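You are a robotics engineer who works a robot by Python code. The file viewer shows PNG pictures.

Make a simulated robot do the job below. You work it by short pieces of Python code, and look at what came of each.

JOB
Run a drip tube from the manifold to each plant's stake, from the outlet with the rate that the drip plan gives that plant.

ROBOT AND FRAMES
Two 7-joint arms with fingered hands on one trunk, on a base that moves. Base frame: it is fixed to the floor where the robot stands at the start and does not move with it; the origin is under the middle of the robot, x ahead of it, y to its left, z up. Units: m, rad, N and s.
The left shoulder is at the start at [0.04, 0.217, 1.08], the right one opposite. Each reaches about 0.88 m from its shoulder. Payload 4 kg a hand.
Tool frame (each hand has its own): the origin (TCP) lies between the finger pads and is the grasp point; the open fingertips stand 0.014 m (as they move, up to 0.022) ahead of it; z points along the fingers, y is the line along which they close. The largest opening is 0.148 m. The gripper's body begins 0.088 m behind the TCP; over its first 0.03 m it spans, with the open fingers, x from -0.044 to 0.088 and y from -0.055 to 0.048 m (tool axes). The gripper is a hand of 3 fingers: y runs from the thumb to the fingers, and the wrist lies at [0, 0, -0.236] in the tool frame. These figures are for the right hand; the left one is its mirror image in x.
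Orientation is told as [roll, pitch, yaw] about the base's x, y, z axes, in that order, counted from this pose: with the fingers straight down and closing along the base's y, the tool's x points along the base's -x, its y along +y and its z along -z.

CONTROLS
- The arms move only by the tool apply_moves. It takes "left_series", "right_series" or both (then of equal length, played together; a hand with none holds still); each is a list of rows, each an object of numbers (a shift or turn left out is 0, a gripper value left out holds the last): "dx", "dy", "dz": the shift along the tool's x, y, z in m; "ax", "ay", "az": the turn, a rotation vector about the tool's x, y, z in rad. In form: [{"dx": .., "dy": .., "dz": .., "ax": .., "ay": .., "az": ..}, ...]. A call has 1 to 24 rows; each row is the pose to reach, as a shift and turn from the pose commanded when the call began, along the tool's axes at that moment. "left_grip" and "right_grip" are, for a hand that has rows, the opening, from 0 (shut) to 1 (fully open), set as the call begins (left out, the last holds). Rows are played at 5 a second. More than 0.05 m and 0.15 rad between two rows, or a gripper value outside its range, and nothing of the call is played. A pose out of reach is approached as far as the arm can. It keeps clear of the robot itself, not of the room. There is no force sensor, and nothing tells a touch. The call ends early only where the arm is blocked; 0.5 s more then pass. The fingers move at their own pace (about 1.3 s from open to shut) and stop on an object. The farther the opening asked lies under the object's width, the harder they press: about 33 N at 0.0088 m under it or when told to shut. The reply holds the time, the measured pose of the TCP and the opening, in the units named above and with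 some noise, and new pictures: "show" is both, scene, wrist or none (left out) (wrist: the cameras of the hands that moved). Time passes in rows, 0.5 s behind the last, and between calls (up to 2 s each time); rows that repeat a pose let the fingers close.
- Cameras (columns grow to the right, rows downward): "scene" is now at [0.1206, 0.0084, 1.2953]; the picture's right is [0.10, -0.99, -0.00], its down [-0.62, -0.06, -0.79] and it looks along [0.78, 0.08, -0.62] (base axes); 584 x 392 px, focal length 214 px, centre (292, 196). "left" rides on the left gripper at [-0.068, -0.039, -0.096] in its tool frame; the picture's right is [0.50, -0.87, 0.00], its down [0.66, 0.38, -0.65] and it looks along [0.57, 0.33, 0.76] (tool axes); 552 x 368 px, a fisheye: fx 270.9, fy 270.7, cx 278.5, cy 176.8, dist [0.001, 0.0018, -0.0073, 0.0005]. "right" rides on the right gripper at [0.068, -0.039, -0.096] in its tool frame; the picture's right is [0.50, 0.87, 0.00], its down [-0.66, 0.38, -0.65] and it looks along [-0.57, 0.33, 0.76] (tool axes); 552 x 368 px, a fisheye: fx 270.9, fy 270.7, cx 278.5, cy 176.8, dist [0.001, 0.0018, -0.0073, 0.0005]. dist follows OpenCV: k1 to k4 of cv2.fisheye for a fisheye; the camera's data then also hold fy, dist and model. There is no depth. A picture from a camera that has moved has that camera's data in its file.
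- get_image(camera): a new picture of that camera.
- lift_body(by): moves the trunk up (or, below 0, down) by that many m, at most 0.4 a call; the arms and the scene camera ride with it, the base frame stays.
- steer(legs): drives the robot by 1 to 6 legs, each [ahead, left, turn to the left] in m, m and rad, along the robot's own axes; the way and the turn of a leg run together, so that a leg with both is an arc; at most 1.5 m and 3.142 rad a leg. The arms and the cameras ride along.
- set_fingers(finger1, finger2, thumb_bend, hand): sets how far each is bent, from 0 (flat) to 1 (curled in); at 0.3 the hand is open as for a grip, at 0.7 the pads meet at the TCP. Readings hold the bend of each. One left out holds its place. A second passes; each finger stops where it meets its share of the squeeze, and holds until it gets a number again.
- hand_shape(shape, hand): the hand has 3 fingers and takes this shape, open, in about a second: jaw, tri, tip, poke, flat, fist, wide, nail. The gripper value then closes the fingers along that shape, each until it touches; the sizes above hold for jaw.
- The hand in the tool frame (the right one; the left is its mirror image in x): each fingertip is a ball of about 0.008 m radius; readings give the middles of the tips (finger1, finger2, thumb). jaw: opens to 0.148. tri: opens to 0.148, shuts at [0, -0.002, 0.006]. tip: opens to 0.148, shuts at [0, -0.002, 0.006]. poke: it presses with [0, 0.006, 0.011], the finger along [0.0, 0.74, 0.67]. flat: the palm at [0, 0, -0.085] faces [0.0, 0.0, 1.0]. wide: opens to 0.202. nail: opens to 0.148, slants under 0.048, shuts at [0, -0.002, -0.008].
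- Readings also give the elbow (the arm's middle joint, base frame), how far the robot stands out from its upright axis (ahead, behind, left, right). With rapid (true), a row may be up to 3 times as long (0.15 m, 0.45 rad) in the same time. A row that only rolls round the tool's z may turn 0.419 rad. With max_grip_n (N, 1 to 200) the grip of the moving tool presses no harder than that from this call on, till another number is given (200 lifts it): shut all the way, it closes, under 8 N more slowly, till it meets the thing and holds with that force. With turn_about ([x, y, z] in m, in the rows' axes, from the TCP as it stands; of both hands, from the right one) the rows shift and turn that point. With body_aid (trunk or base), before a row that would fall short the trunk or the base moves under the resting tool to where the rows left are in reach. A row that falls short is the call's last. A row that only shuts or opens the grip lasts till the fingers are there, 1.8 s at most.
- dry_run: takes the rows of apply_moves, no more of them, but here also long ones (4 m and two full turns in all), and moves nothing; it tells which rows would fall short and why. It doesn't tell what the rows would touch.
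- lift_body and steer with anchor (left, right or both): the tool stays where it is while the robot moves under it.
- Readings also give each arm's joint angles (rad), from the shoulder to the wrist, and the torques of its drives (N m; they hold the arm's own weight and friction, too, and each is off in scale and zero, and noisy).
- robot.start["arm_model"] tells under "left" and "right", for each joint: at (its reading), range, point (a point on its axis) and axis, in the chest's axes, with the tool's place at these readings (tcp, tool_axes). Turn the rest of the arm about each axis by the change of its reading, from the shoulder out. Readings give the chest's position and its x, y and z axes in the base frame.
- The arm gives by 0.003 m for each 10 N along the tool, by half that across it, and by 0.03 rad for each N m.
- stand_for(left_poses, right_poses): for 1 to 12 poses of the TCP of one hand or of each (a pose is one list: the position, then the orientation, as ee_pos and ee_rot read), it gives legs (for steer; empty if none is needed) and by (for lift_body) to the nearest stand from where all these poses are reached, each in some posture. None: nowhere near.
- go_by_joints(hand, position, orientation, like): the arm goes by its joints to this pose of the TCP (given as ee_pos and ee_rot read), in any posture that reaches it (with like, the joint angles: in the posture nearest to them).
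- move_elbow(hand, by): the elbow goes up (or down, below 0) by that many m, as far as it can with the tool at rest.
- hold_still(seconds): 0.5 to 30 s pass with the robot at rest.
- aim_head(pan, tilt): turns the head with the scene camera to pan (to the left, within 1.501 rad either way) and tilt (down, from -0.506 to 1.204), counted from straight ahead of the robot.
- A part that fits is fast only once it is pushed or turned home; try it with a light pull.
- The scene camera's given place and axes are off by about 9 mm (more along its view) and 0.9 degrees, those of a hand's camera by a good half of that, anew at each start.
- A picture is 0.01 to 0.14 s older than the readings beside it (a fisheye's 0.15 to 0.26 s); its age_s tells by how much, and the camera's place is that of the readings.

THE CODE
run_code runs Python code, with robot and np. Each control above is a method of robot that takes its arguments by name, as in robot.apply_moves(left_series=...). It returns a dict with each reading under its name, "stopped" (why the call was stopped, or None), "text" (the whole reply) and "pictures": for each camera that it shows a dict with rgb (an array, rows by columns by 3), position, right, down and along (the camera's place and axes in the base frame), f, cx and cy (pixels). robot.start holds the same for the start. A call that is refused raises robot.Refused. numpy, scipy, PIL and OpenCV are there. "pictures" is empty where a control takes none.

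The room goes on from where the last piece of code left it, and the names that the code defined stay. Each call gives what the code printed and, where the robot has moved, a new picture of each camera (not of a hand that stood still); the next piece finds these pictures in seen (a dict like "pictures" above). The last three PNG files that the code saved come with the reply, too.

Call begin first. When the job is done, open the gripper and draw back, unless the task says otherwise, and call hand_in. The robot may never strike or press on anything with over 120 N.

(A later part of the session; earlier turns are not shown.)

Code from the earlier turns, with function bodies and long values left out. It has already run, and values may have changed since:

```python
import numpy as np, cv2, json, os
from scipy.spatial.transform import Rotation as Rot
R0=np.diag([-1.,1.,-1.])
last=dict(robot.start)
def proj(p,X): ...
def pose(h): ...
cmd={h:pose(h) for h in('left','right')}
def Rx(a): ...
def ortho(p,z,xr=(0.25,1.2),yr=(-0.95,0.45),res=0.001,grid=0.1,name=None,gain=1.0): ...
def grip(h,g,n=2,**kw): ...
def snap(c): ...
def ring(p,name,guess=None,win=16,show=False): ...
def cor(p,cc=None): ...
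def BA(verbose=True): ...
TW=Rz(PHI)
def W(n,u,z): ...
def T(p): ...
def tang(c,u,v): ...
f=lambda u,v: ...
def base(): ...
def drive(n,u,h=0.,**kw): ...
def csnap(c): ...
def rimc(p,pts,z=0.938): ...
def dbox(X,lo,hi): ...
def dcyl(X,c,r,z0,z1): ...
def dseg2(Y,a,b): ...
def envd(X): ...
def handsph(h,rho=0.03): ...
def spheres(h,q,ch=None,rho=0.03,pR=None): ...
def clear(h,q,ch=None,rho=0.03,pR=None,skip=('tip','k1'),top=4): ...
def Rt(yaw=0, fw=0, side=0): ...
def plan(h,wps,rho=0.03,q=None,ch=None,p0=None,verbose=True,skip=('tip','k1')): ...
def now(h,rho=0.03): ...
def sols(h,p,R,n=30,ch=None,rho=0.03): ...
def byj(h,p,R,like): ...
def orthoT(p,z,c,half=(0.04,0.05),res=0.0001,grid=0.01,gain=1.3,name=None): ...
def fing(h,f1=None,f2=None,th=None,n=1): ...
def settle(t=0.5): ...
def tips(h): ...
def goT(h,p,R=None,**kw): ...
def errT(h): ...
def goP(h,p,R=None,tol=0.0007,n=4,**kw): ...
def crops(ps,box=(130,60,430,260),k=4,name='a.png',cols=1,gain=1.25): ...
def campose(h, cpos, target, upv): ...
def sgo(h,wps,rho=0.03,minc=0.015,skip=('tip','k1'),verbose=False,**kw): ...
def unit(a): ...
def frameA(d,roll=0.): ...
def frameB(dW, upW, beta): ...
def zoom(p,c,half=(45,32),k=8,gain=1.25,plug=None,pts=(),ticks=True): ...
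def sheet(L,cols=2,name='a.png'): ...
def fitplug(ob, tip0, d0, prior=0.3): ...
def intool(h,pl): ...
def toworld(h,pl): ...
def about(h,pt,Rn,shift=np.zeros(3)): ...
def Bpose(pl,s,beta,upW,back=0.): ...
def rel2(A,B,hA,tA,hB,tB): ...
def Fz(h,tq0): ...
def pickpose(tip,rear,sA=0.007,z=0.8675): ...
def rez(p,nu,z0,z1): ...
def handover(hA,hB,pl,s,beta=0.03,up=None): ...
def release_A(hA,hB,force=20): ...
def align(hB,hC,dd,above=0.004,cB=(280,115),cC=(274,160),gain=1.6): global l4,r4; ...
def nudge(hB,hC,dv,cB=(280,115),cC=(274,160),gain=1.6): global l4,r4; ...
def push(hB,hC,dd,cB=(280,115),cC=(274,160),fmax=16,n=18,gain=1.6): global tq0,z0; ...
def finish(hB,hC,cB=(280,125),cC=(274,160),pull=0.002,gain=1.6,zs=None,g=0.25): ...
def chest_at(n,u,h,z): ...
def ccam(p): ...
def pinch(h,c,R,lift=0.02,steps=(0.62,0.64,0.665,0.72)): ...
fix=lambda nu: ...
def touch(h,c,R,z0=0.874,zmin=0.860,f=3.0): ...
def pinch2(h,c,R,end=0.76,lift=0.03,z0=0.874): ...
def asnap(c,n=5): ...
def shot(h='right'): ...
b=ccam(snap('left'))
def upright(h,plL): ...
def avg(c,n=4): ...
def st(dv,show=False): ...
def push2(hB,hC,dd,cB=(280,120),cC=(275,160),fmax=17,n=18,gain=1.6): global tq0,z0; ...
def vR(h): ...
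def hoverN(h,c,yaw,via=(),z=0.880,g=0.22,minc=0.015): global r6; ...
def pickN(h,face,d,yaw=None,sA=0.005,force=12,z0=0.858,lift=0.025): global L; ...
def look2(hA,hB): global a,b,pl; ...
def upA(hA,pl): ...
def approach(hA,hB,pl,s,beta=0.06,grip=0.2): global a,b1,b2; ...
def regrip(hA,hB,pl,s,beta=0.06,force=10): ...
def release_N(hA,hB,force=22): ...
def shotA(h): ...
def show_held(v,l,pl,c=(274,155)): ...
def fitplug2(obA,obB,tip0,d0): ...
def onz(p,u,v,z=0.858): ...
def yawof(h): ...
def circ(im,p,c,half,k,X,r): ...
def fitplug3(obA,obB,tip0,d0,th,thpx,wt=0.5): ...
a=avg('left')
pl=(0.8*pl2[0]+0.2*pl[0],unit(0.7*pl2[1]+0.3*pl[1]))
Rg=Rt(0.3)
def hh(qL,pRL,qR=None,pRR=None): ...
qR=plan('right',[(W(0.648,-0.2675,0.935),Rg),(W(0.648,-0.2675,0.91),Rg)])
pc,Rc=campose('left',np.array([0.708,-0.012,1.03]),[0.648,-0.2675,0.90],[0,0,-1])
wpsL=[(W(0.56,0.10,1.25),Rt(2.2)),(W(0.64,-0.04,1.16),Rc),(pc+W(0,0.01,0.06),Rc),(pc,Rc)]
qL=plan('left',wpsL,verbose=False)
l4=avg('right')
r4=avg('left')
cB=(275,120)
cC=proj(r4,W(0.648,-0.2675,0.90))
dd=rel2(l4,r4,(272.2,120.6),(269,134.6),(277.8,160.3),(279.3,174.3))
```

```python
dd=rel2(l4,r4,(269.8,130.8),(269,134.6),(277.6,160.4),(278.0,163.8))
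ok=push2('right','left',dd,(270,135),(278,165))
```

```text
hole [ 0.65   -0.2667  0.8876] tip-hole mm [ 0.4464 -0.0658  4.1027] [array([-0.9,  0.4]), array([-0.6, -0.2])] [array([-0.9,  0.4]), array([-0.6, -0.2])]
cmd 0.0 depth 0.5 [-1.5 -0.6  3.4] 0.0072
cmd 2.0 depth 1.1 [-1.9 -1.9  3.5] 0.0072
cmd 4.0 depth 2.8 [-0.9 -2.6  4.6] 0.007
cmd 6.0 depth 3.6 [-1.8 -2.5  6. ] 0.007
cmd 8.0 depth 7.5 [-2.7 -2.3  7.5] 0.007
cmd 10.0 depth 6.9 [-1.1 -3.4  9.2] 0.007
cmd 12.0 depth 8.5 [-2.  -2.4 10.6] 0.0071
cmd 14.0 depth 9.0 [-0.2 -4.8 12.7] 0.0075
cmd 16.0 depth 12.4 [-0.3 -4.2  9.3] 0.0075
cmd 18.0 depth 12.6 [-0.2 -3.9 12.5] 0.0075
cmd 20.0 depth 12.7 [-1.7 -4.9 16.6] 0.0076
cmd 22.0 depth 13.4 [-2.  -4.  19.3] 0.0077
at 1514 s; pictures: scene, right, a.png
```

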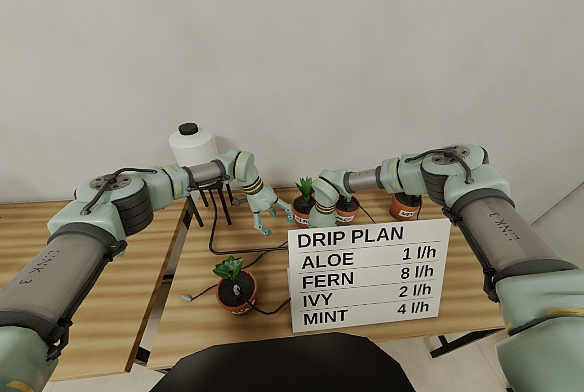

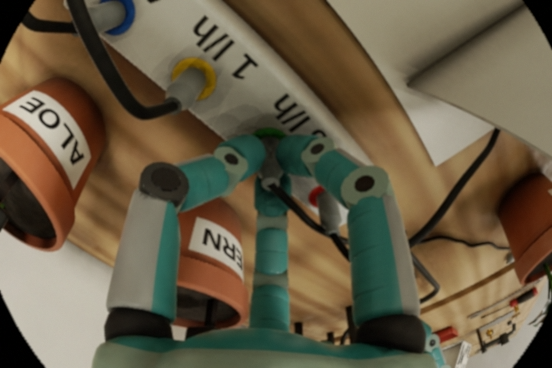

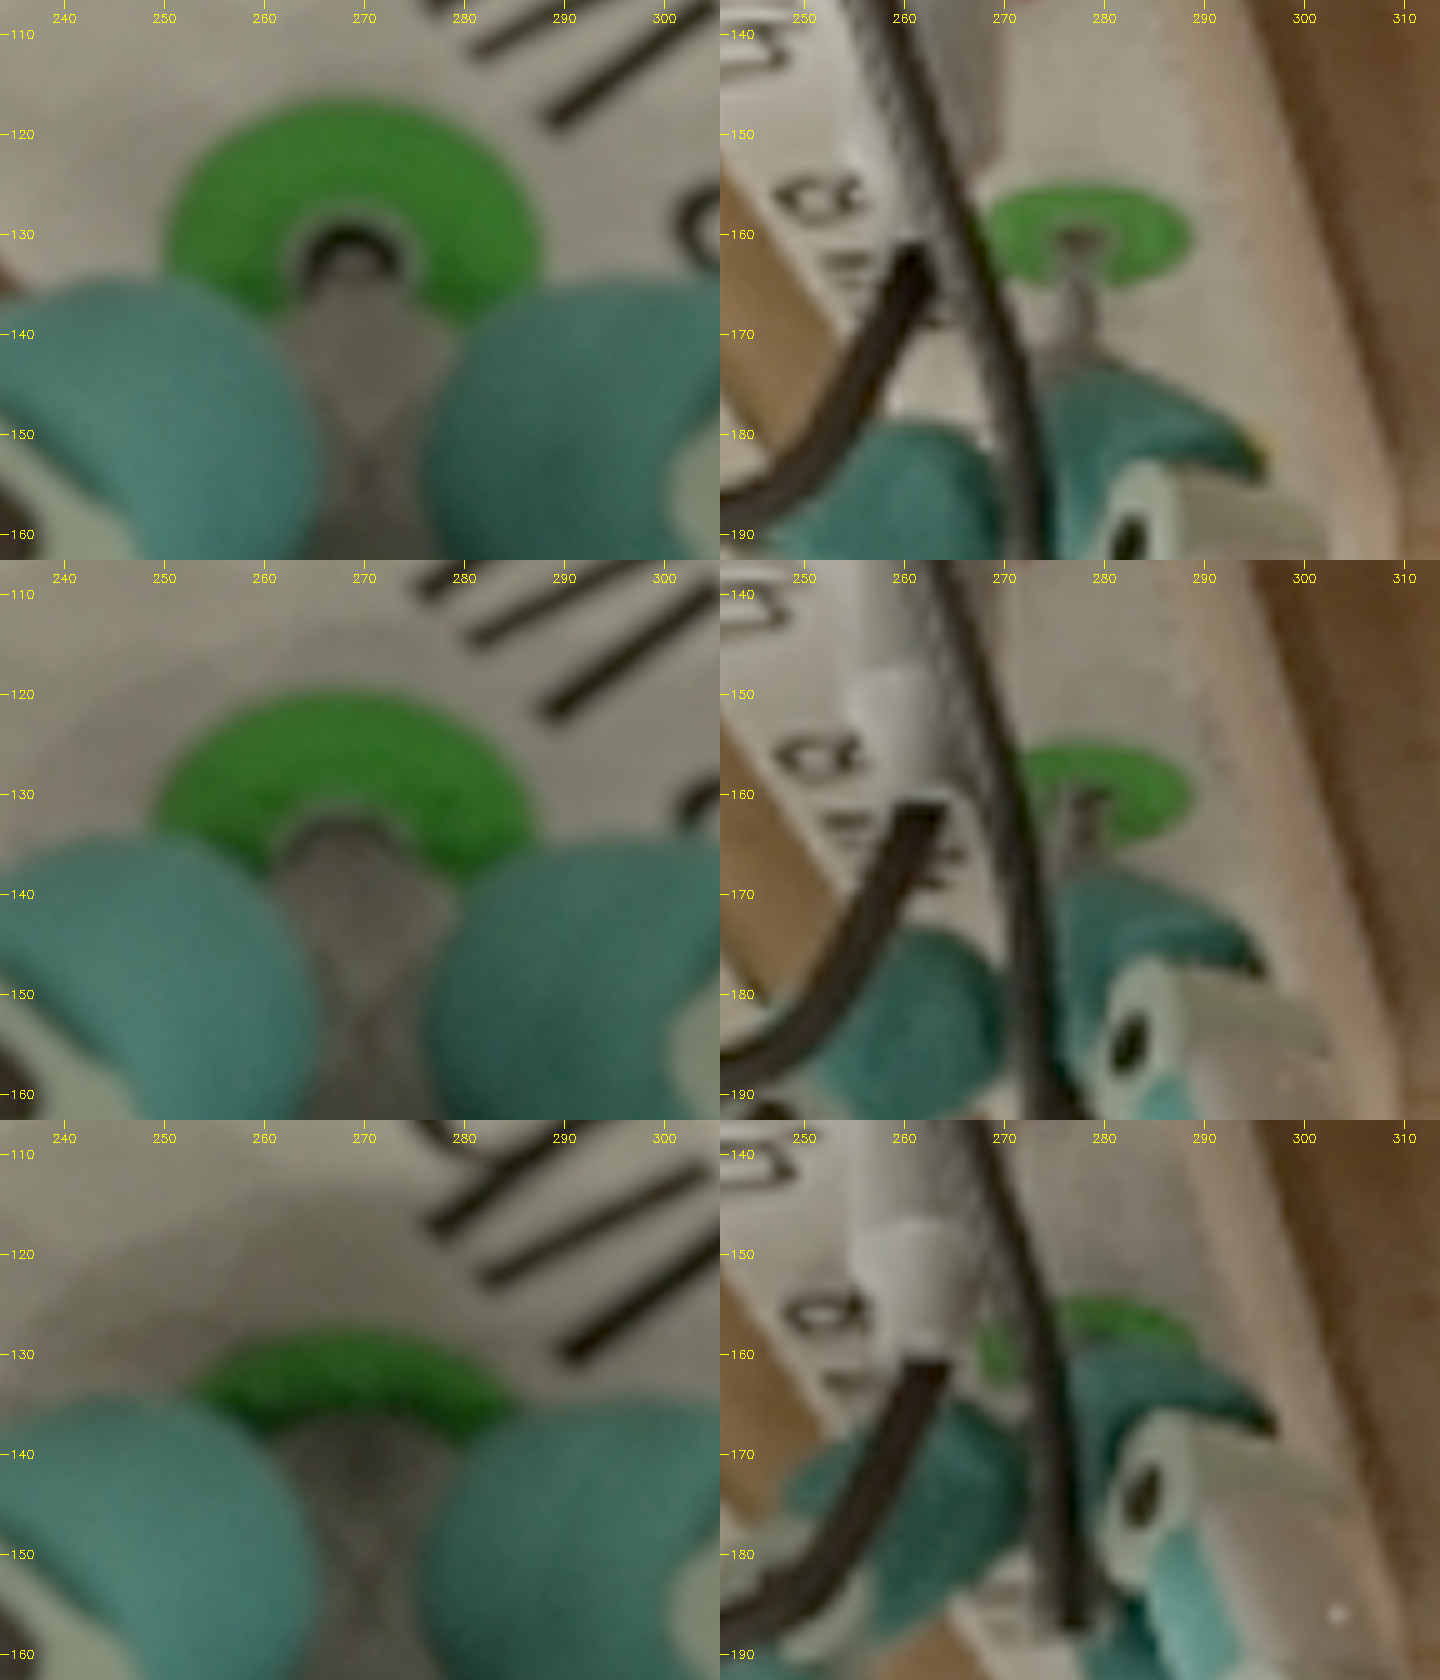

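```python
finish('right','left',(270,140),(278,165),zs=z0-0.0125,g=0.2)
p_=cmd['right'][0]
sgo('right',[(p_+[0,0,0.03],Rg),(W(0.655,-0.2675,0.985),Rg)],step=0.008); settle()
l4=avg('right'); r4=avg('left')
sheet([zoom(l4,(280,95),(45,45),8,gain=1.5),zoom(r4,(274,160),(36,36),10,gain=1.6)],2,'b.png')
```

```text
-0.003 depth 11.3 [ 0.7 -2.9  5.9]
0.0 depth 11.0 [ 1.9 -0.9 -1.1]
0.002 depth 12.7 [ 2.5 -2.1 -2.2]
-0.005 depth 13.3 [-0.5 -2.9 12.1]
-0.0005 depth 13.0 [ 0.9 -1.   0.6]
right [ 0.6531 -0.2685  0.9846] err [-0.0019 -0.001  -0.0004] q [1.682, 0.421, -2.119, 1.443, -1.749, 1.281, 1.861] way (0.033, 'fern_stake', 'k2') now (0.041, 'fern_stake', 'k2')
at 1522 s; pictures: scene, right, a.png, b.png
```

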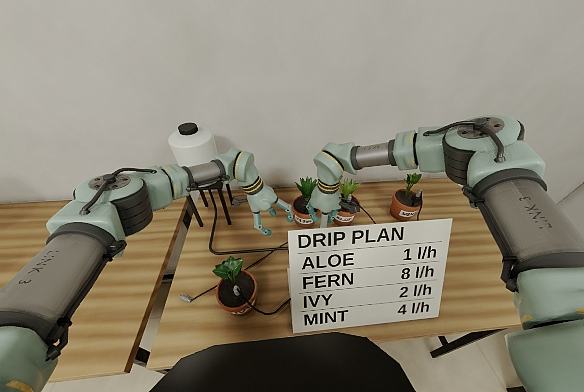

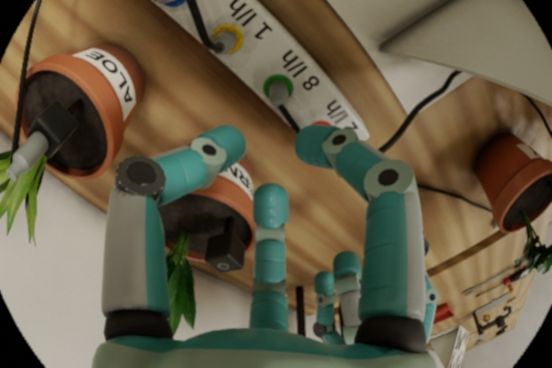

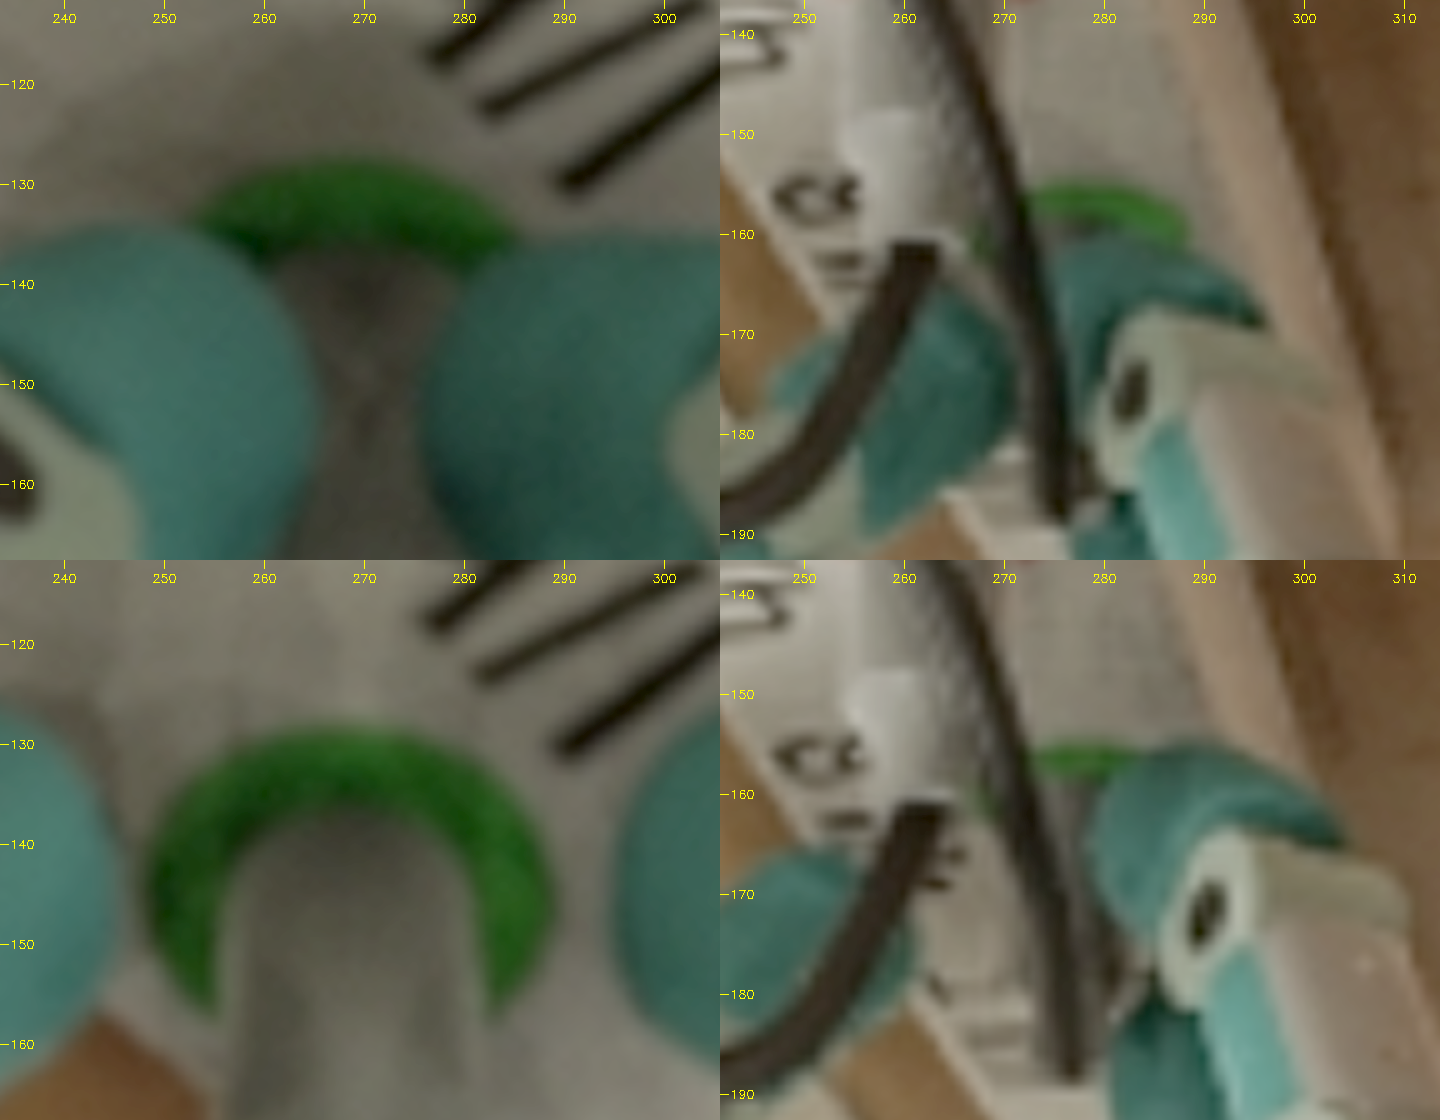

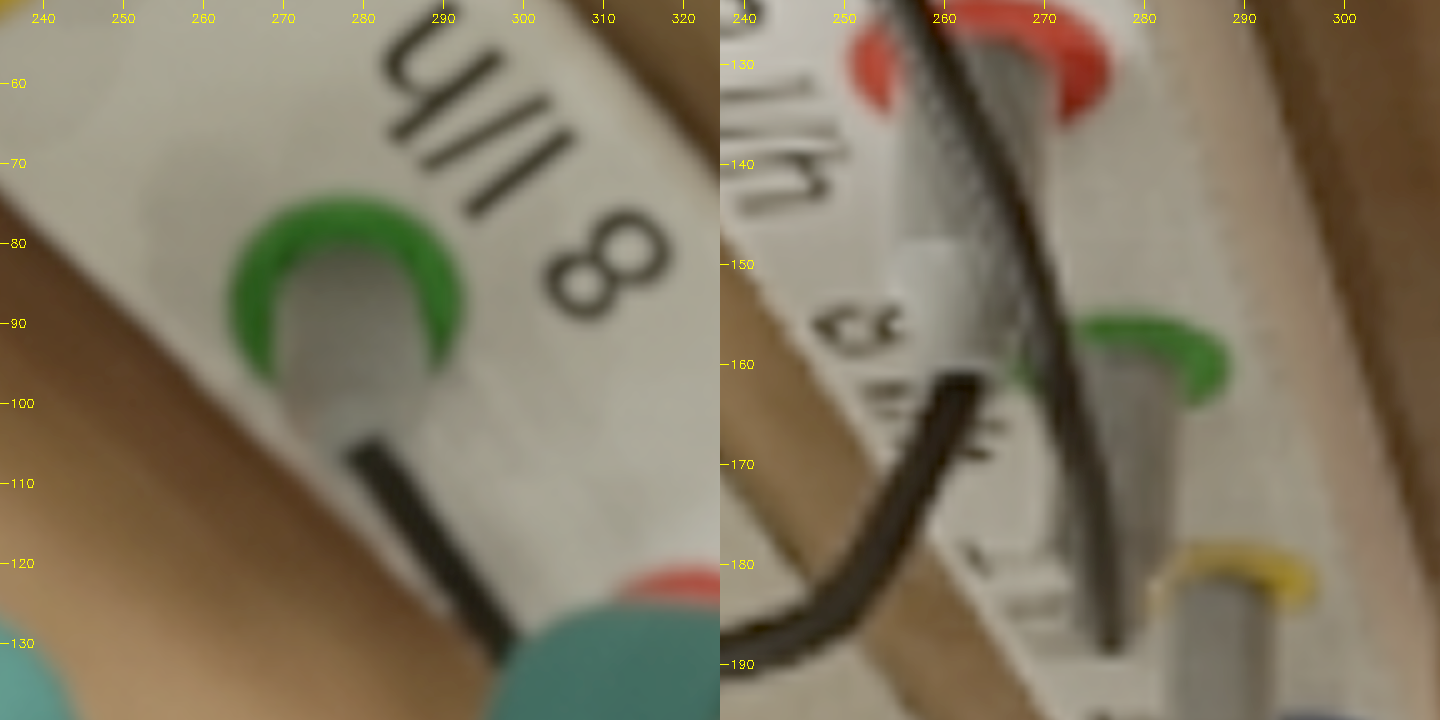

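```python
sgo('left',[(pc+W(0,0.01,0.06),Rc),(W(0.64,-0.03,1.16),Rc),(W(0.57,0.10,1.16),Rt(2.6))],rho=0.055)
sgo('right',[(W(0.672,-0.27,1.08),Rg),(W(0.675,-0.29,1.22),Rg)])
s_=csnap('scene'); v_=ccam(snap('left'))
orthoT(v_,0.858,(0.55,0.10),(0.12,0.15),res=0.0003,grid=0.02,name='a.png')
sheet([zoom(s_,(200,285),(45,32),8)],1,'b.png')
```

```text
left [0.5708 0.1021 1.1608] err [0.0008 0.0021 0.0008] q [1.991, 0.728, -1.929, 1.871, -1.812, 1.695, 1.583] way (0.034, 'tank', 'wrist') now (0.15, 'tank', 'palm')
right [ 0.6719 -0.2896  1.2202] err [-0.0031  0.0004  0.0002] q [2.094, 0.424, -2.107, 1.311, -1.559, 1.717, 1.459] way (0.046, 'sign', 'cam') now (0.156, 'sign', 'k2')
at 1530 s; pictures: scene, right, left, a.png, b.png
```

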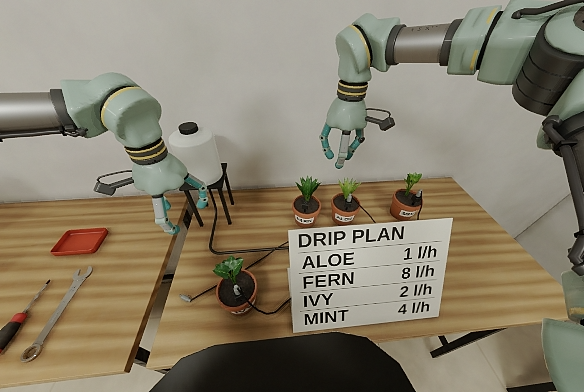

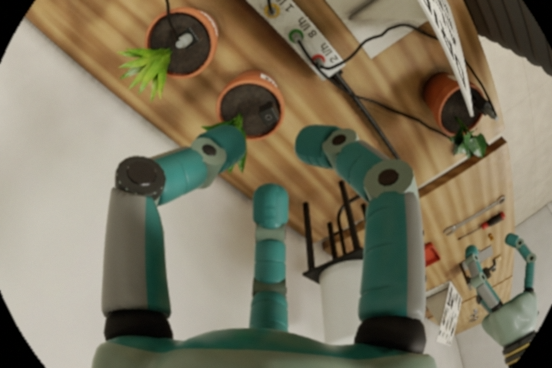

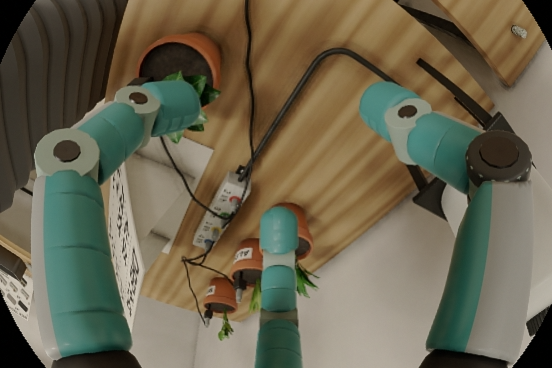

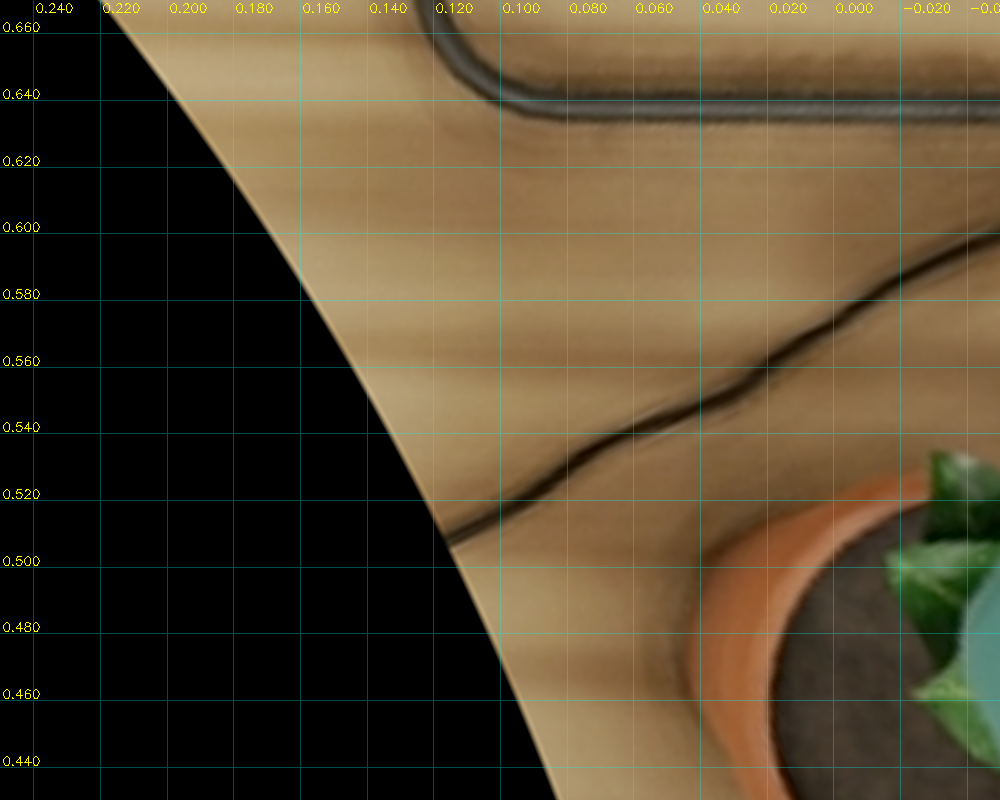

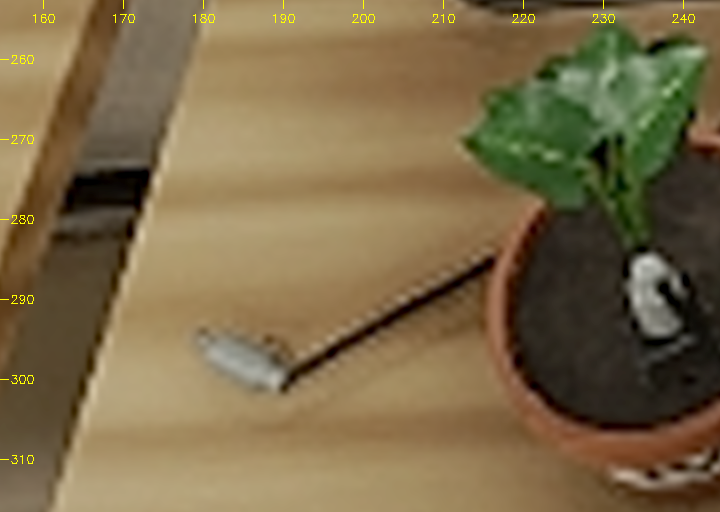

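```python
rear=onz(s_,190,300.3); tip_=onz(s_,179.5,294.5); d_=unit(tip_-rear); face=tip_-0.012*d_; yw=np.arctan2(d_[0],-d_[1]); print(rear,tip_,face,yw)
hoverN('left',tuple(face),yw,via=[(W(0.53,0.16,1.10),Rt(yw)),(W(face[0],face[1],1.0),Rt(yw))],g=0.2)
```

```text
[0.4891 0.1523] [0.5094 0.1878] [0.5034 0.1774] 2.622335540541366
left [0.5074 0.1781 0.8815] err [0.004  0.0007 0.0015] q [1.403, 0.894, -2.072, 1.908, -2.257, 1.204, 1.868] way (0.055, 'table', 'k2') now (0.056, 'table', 'k2')
at 1538 s; pictures: scene, left, a.png
```

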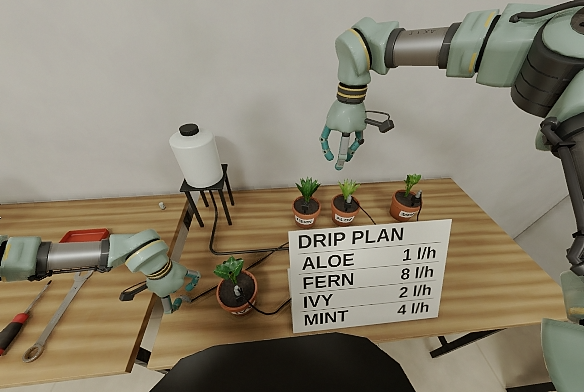

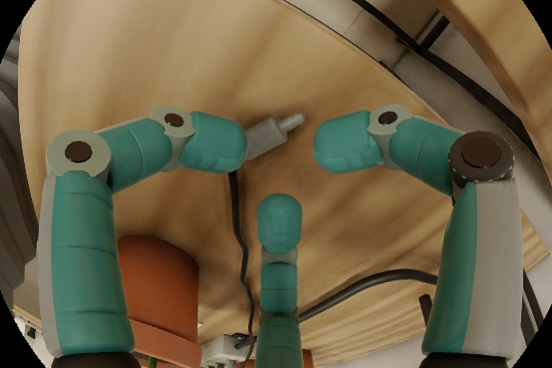

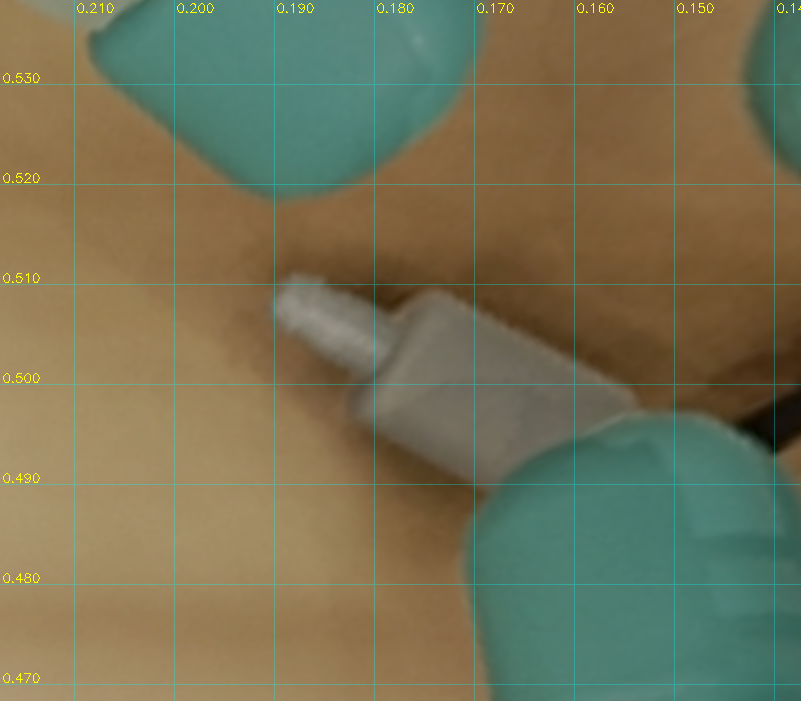

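```python
pickN('left',(0.503,0.1783),(0.48,0.875),sA=0.0065); print(errT('left'))
```

```text
[(0.854, 1.7), (0.853, 1.5), (0.852, 1.5), (0.851, 1.0), (0.85, 0.9), (0.849, 3.9), (0.848, 6.1)] [0.8588 0.8578 0.8577]
0.0302 [[-0.0204, 0.0106, -0.0084], [0.0206, 0.0112, -0.0081], [0.0001, -0.0233, -0.0079]]
0.0176 [[-0.0135, 0.0071, -0.0098], [0.0118, 0.0065, -0.0106], [-0.0001, -0.015, -0.0097]]
0.0175 [[-0.0135, 0.0071, -0.0098], [0.0118, 0.0065, -0.0106], [-0.0001, -0.015, -0.0097]]
[ 0.0018 -0.0006  0.0003]
at 1549 s; pictures: scene, left, a.png
```

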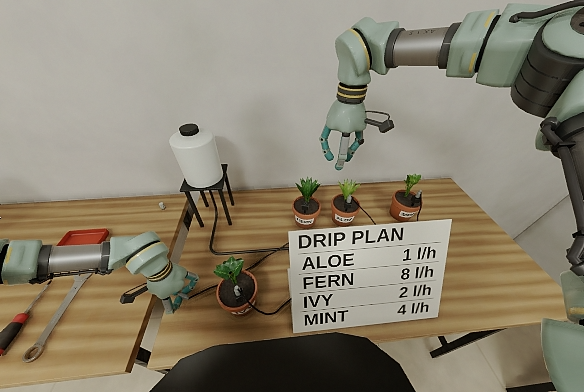

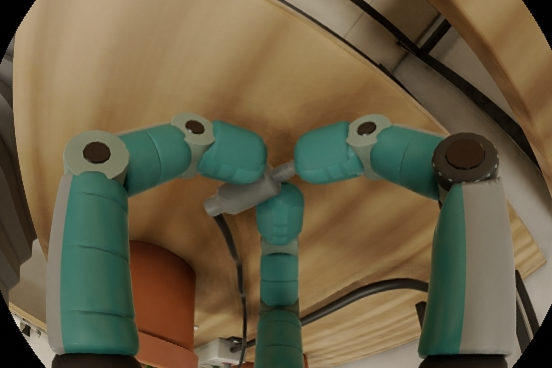

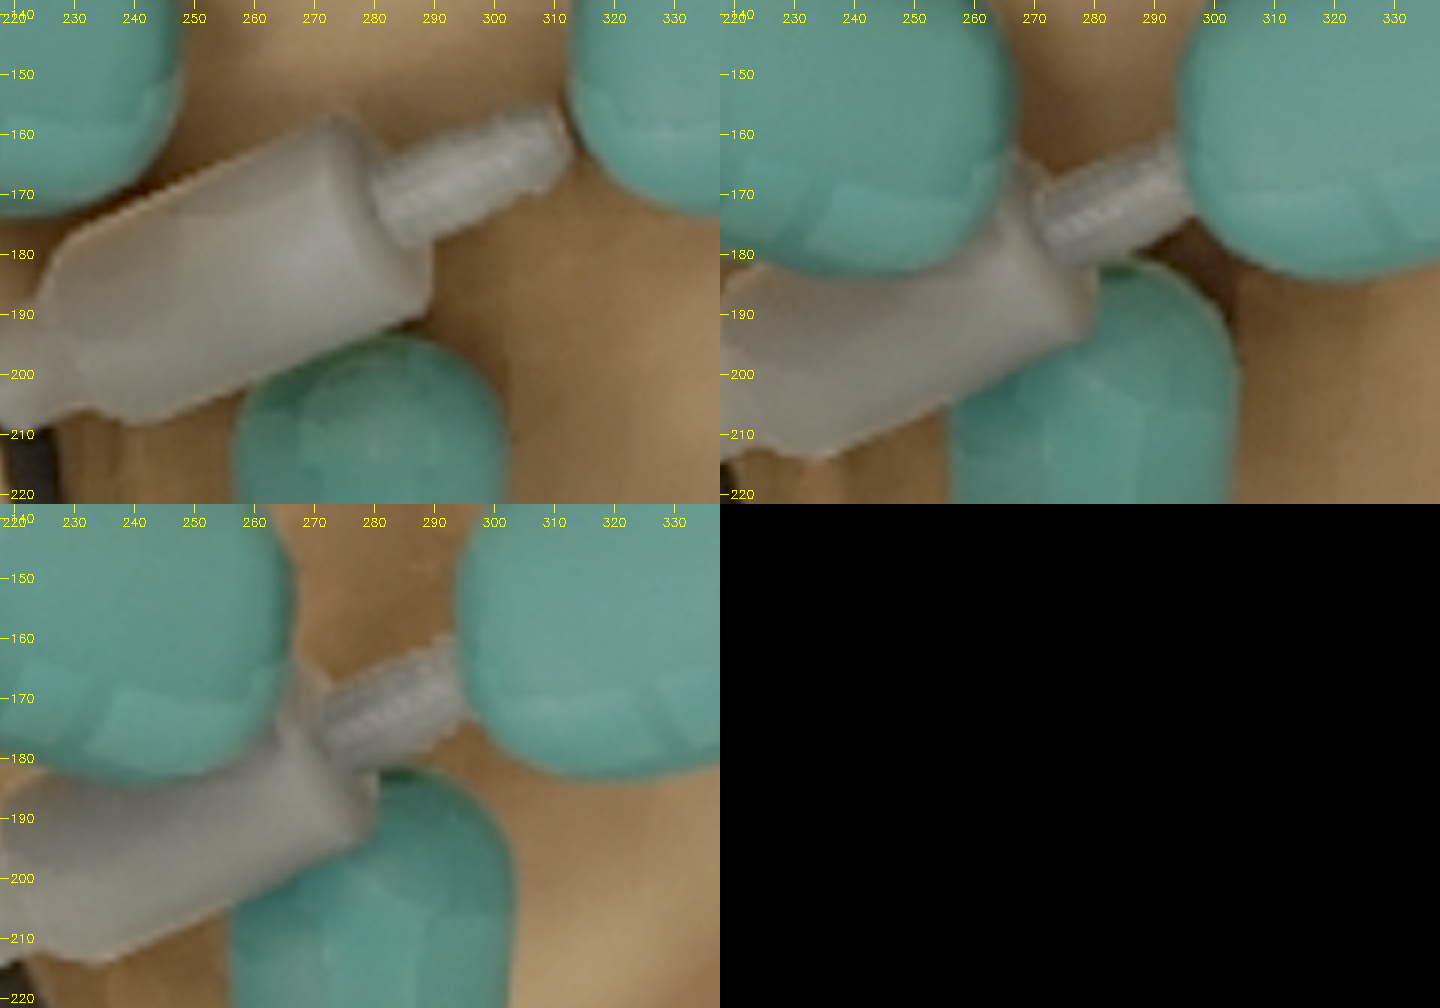

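```python
H=(0.63,0.0,1.22)
RA=frameA([0.12,0.98,-0.12]); RB=frameB(-RA[:,1],-RA[:,2],0.06); pw=W(*H)+RA[:,2]*(-0.01)+RA[:,1]*0.11+[0,0,0.005]
wpsB=[(W(0.64,-0.31,1.23),Rt(1.6)),(W(0.61,-0.33,1.24),Rt(2.99)),(W(0.60,-0.30,1.25),TW@Rx(0.7)@TW.T@Rt(2.99))]
plan('right',wpsB+[(pw-RB[:,2]*0.07,RB),(pw,RB),(pw+RB[:,2]*0.085,RB)])
wpsA=[(W(0.52,0.17,0.92),Rt(2.65)),(W(0.585,0.135,0.97),Rt(2.8)),(W(0.625,0.06,1.09),Rt(2.95)),(W(0.63,0.015,1.18),RA),(W(*H),RA)]
plan('left',wpsA)
sgo('right',wpsB,grip=0.25,max_grip_n=10); print(T(last['right_elbow']))
plan('right',[(pw-RB[:,2]*0.07,RB),(pw,RB),(pw+RB[:,2]*0.085,RB)])
```

```text
[ 0.64 -0.31  1.23] ik 0.000 q [ 2.14  0.52 -2.11  1.46 -1.57  1.7   0.22] elb [ 0.42 -0.48  1.49] 
   way [(0.154, 'sign', 'k2'), (0.224, 'aloe_plant', 'k2'), (0.231, 'fern_plant', 'k2')] end [(0.16, 'sign', 'k2'), (0.235, 'strut', 'k2')]
[ 0.61 -0.33  1.24] ik 0.000 q [ 2.2   0.61 -2.12  1.6  -1.58  1.71 -1.14] elb [ 0.4  -0.51  1.5 ] 
   way [(0.15, 'sign', 'k2'), (0.237, 'strut', 'k2'), (0.25, 'fern_plant', 'k2')] end [(0.152, 'sign', 'k2'), (0.248, 'strut', 'k2')]
[ 0.6  -0.3   1.25] ik 0.000 q [ 1.96  0.93 -1.83  1.62 -1.17  1.42 -1.27] elb [ 0.36 -0.6   1.41] 
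   way [(0.14, 'sign', 'k2'), (0.239, 'strut', 'k2'), (0.243, 'aloe_plant', 'k2')] end [(0.14, 'sign', 'k2'), (0.239, 'strut', 'k2')]
[ 0.6085 -0.1755  1.2608] ik 0.000 q [ 1.41  0.93 -1.43  1.8  -0.64  0.72 -1.43] elb [ 0.38 -0.6   1.3 ] 
   way [(0.118, 'sign', 'k2'), (0.187, 'strut', 'k2'), (0.225, 'fern_plant', 'k2')] end [(0.118, 'sign', 'k2'), (0.187, 'strut', 'k2')]
[ 0.6169 -0.1072  1.2482] ik 0.000 q [ 1.43  0.77 -1.49  1.79 -0.66  0.55 -1.33] elb [ 0.42 -0.56  1.29] 
   way [(0.109, 'sign', 'k2'), (0.177, 'strut', 'fore2'), (0.214, 'ivy_plant', 'k2')] end [(0.109, 'sign', 'k2'), (0.177, 'strut', 'fore2')]
[ 0.627  -0.0242  1.2329] ik 0.000 q [ 1.45  0.57 -1.56  1.72 -0.67  0.38 -1.24] elb [ 0.46 -0.49  1.29] 
   way [(0.106, 'sign', 'wrist'), (0.153, 'tank', 'k2'), (0.16, 'strut', 'elbow')] end [(0.106, 'sign', 'wrist'), (0.153, 'tank', 'k2')]
[0.52 0.17 0.92] ik 0.000 q [ 1.47  0.89 -2.03  1.92 -2.2   1.29  1.84] elb [0.39 0.38 1.29] 
   way [(0.068, 'ivy_plant', 'palm'), (0.076, 'ivy', 'k2'), (0.095, 'table', 'k2')] end [(0.068, 'ivy_plant', 'palm'), (0.076, 'ivy', 'k2')]
[0.585 0.135 0.97 ] ik 0.000 q [ 1.55  0.75 -1.95  1.75 -2.06  1.41  1.85] elb [0.43 0.34 1.31] 
   way [(0.058, 'ivy_plant', 'palm'), (0.087, 'ivy', 'k2'), (0.128, 'table', 'k2')] end [(0.062, 'ivy_plant', 'palm'), (0.092, 'ivy', 'k2')]
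[0.625 0.06  1.09 ] ik 0.000 q [ 1.75  0.56 -1.86  1.63 -1.92  1.64  1.92] elb [0.46 0.28 1.38] 
   way [(0.042, 'ivy_plant', 'k2'), (0.099, 'tank', 'wrist'), (0.127, 'ivy', 'k2')] end [(0.08, 'ivy_plant', 'k2'), (0.093, 'tank', 'palm')]
[0.63  0.015 1.18 ] ik 0.000 q [ 1.85  0.51 -1.75  1.54 -1.78  1.74  1.92] elb [0.46 0.26 1.42] 
   way [(0.091, 'tank', 'palm'), (0.109, 'ivy_plant', 'k2'), (0.171, 'sign', 'k2')] end [(0.099, 'tank', 'palm'), (0.17, 'ivy_plant', 'k2')]
[ 0.63 -0.    1.22] ik 0.000 q [ 1.92  0.46 -1.74  1.49 -1.75  1.81  1.88] elb [0.46 0.25 1.44] 
   way [(0.109, 'tank', 'palm'), (0.179, 'sign', 'k2'), (0.19, 'ivy_plant', 'k2')] end [(0.119, 'tank', 'k2'), (0.187, 'sign', 'k2')]
right [ 0.5995 -0.3015  1.2506] err [-0.0005 -0.0015  0.0006] q [1.95, 0.942, -1.808, 1.641, -1.187, 1.419, -1.246] way (0.14, 'sign', 'k2') now (0.14, 'sign', 'k2')
[ 0.3571 -0.6023  1.4092]
[ 0.6085 -0.1755  1.2608] ik 0.000 q [ 1.4   0.92 -1.41  1.8  -0.67  0.73 -1.41] elb [ 0.38 -0.6   1.29] 
   way [(0.118, 'sign', 'k2'), (0.187, 'strut', 'k2'), (0.225, 'fern_plant', 'k2')] end [(0.118, 'sign', 'k2'), (0.187, 'strut', 'k2')]
[ 0.6169 -0.1072  1.2482] ik 0.000 q [ 1.42  0.77 -1.47  1.79 -0.69  0.56 -1.31] elb [ 0.42 -0.56  1.29] 
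   way [(0.109, 'sign', 'k2'), (0.174, 'strut', 'fore2'), (0.214, 'ivy_plant', 'k2')] end [(0.109, 'sign', 'k2'), (0.174, 'strut', 'fore2')]
[ 0.627  -0.0242  1.2329] ik 0.000 q [ 1.44  0.56 -1.54  1.71 -0.7   0.39 -1.22] elb [ 0.46 -0.49  1.29] 
   way [(0.105, 'sign', 'fore2'), (0.153, 'tank', 'k2'), (0.157, 'strut', 'elbow')] end [(0.105, 'sign', 'fore2'), (0.153, 'tank', 'k2')]
at 1557 s; pictures: scene, right
```

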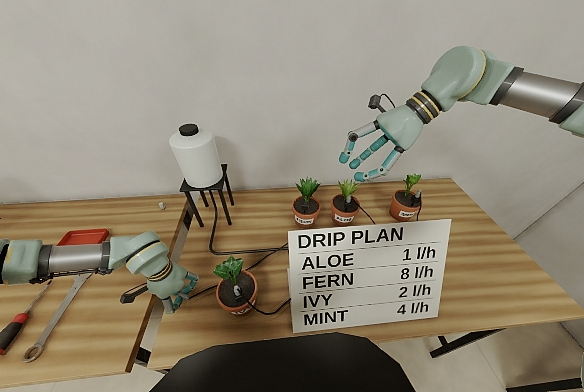

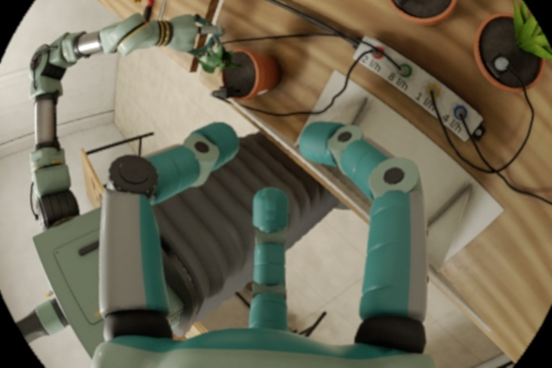

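```python
sgo('right',[(pw-RB[:,2]*0.08,RB)]); print(T(last['right_elbow']))
wpsA=[(W(0.52,0.17,0.92),Rt(2.65)),(W(0.60,0.13,0.97),Rt(2.8)),(W(0.66,0.055,1.08),Rt(2.95)),(W(0.655,0.015,1.18),RA),(W(*H),RA)]
sgo('left',wpsA,step=0.012); settle(); print(last['left_fingertips'])
sgo('right',[(pw,RB)],step=0.02); print(T(last['right_elbow']))
look2('left','right')
```

```text
right [ 0.6075 -0.1878  1.2639] err [ 0.0001 -0.0025  0.0013] q [1.398, 0.951, -1.408, 1.815, -0.651, 0.735, -1.436] way (0.12, 'sign', 'k2') now (0.121, 'sign', 'k2')
[ 0.368  -0.6072  1.2968]
left [0.6328 0.0006 1.2213] err [0.0028 0.0006 0.0013] q [1.925, 0.478, -1.752, 1.506, -1.745, 1.789, 1.894] way (0.049, 'ivy_plant', 'k2') now (0.117, 'tank', 'k2')
[[-0.0116, 0.0079, -0.0096], [0.0118, 0.0084, -0.0102], [0.0003, -0.0142, -0.0099]]
right [ 0.618  -0.1073  1.2499] err [ 0.0011 -0.0001  0.0017] q [1.415, 0.771, -1.47, 1.805, -0.7, 0.538, -1.292] way (0.109, 'sign', 'k2') now (0.111, 'sign', 'k2')
[ 0.4143 -0.5599  1.2923]
[[-0.0116, 0.0079, -0.0096], [0.0118, 0.0084, -0.0102], [0.0003, -0.0142, -0.0099]]
at 1572 s; pictures: scene, right, left, a.png
```

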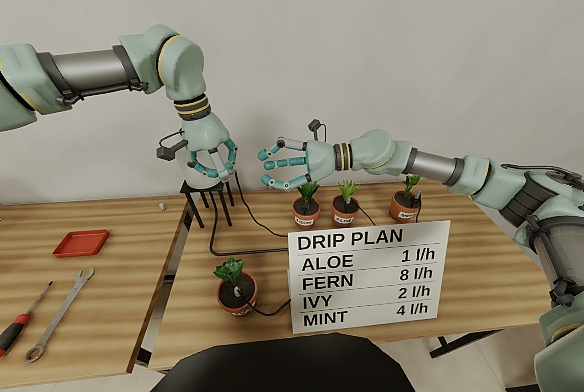

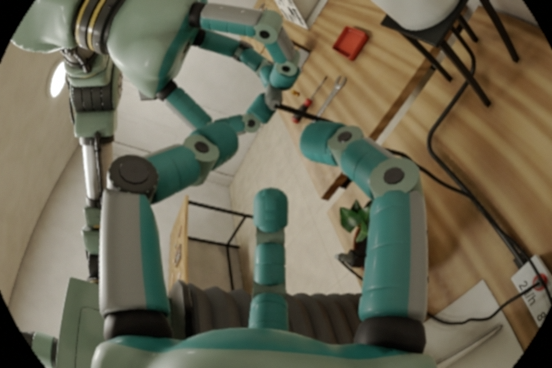

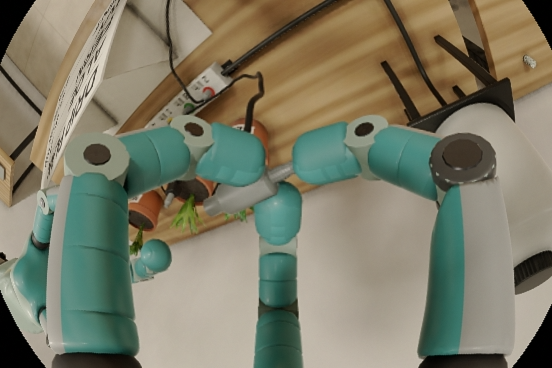

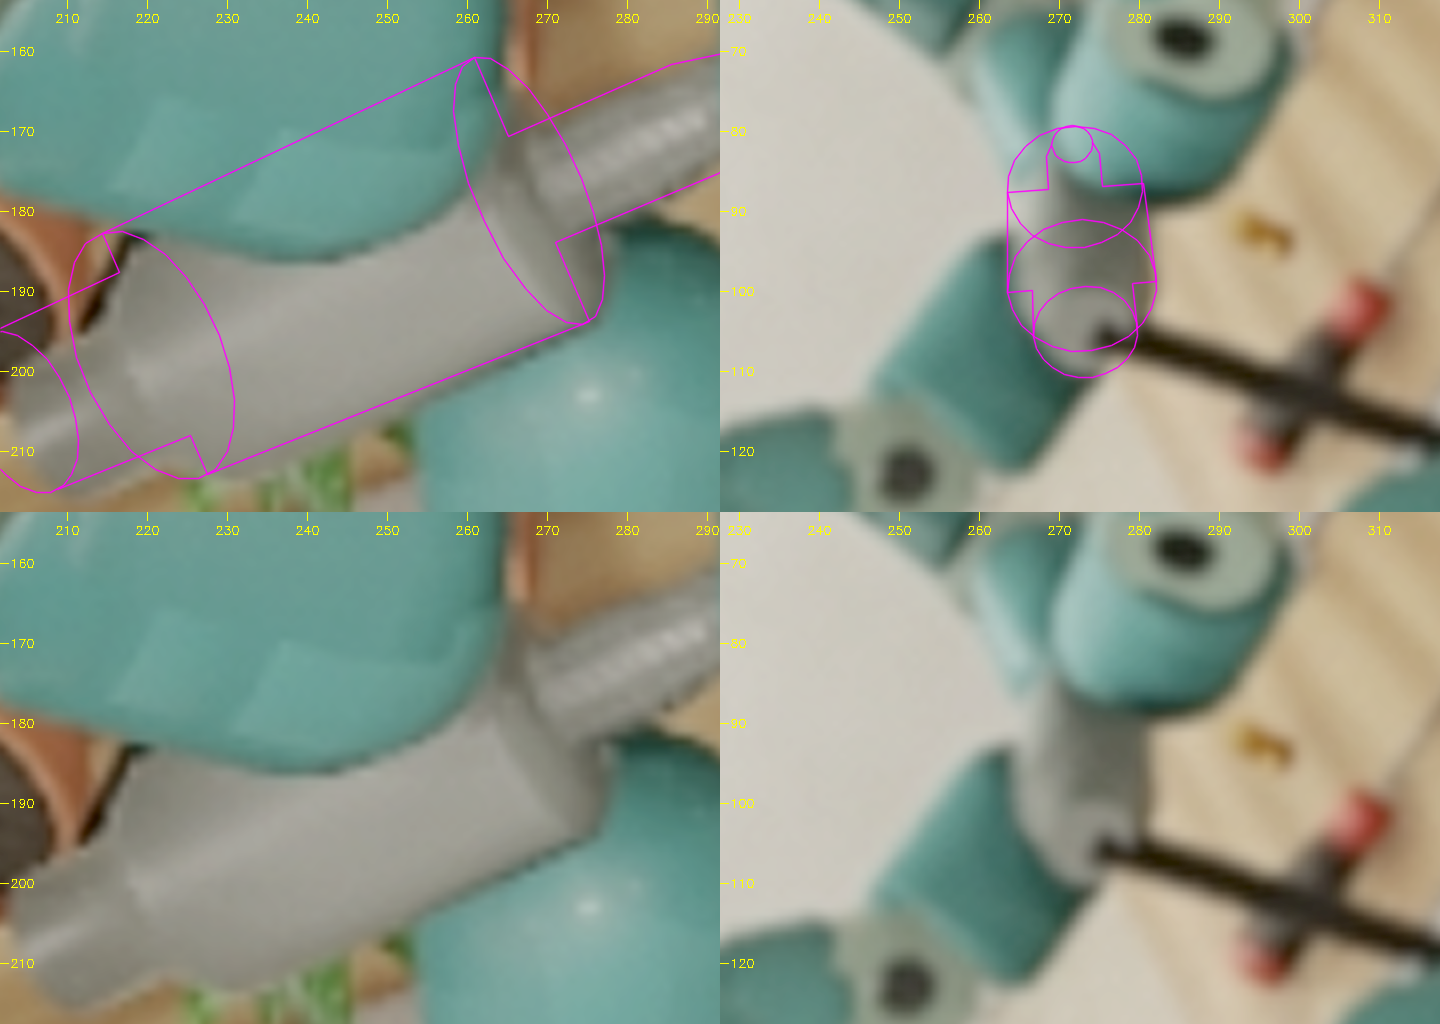

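```python
obA=lambda a:[(a,.012,269,178.3),(a,.045,207,207.6),(a,.0355,223.5,199)]
pl=fitplug(obA(a)+[(b,.045,273.8,104.8),(b,.0355,273,97.5)],*pl)
print(T(pl[0]),T(pl[1]))
approach('left','right',pl,0.028)
a=avg('left')
pB_,RB_=cmd['right']; tp=[pB_+RB_@np.array(t) for t in last['right_fingertips']]
im=zoom(a,(225,215),(75,65),6,gain=1.5)
for t in tp: circ(im,a,(225,215),(75,65),6,t,0.008)
sheet([im],1,'b.png'); print([proj(a,t) for t in tp],errT('left'),errT('right'))
```

```text
res [ 0.2 -0.1 -0.2 -0.8 -0.6  0.5  0.1 -1.5  0.2  0.4]
[0.6311 0.009  1.2295] [ 0.0916  0.9893 -0.1137]
right [ 0.6237 -0.0629  1.2407] err [-0.0007  0.001   0.0008] q [1.398, 0.651, -1.471, 1.735, -0.714, 0.517, -1.288] way (0.104, 'sign', 'fore2') now (0.107, 'sign', 'fore2')
right [ 0.6283 -0.0369  1.236 ] err [ 0.0012 -0.0024  0.0013] q [1.401, 0.586, -1.491, 1.709, -0.724, 0.468, -1.257] way (0.1, 'sign', 'fore2') now (0.103, 'sign', 'fore2')
rear px [269.8199 170.0763] [271.2909 137.5715] [[-0.0116, 0.0079, -0.0096], [0.0118, 0.0084, -0.0102], [0.0003, -0.0142, -0.0099]]
[array([247.541 , 211.2417]), array([192.6652, 156.0949]), array([211.3933, 244.2571])] [ 0.0021  0.0025 -0.0002] [ 0.0014 -0.0025  0.0013]
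at 1576 s; pictures: scene, right, a.png, b.png
```

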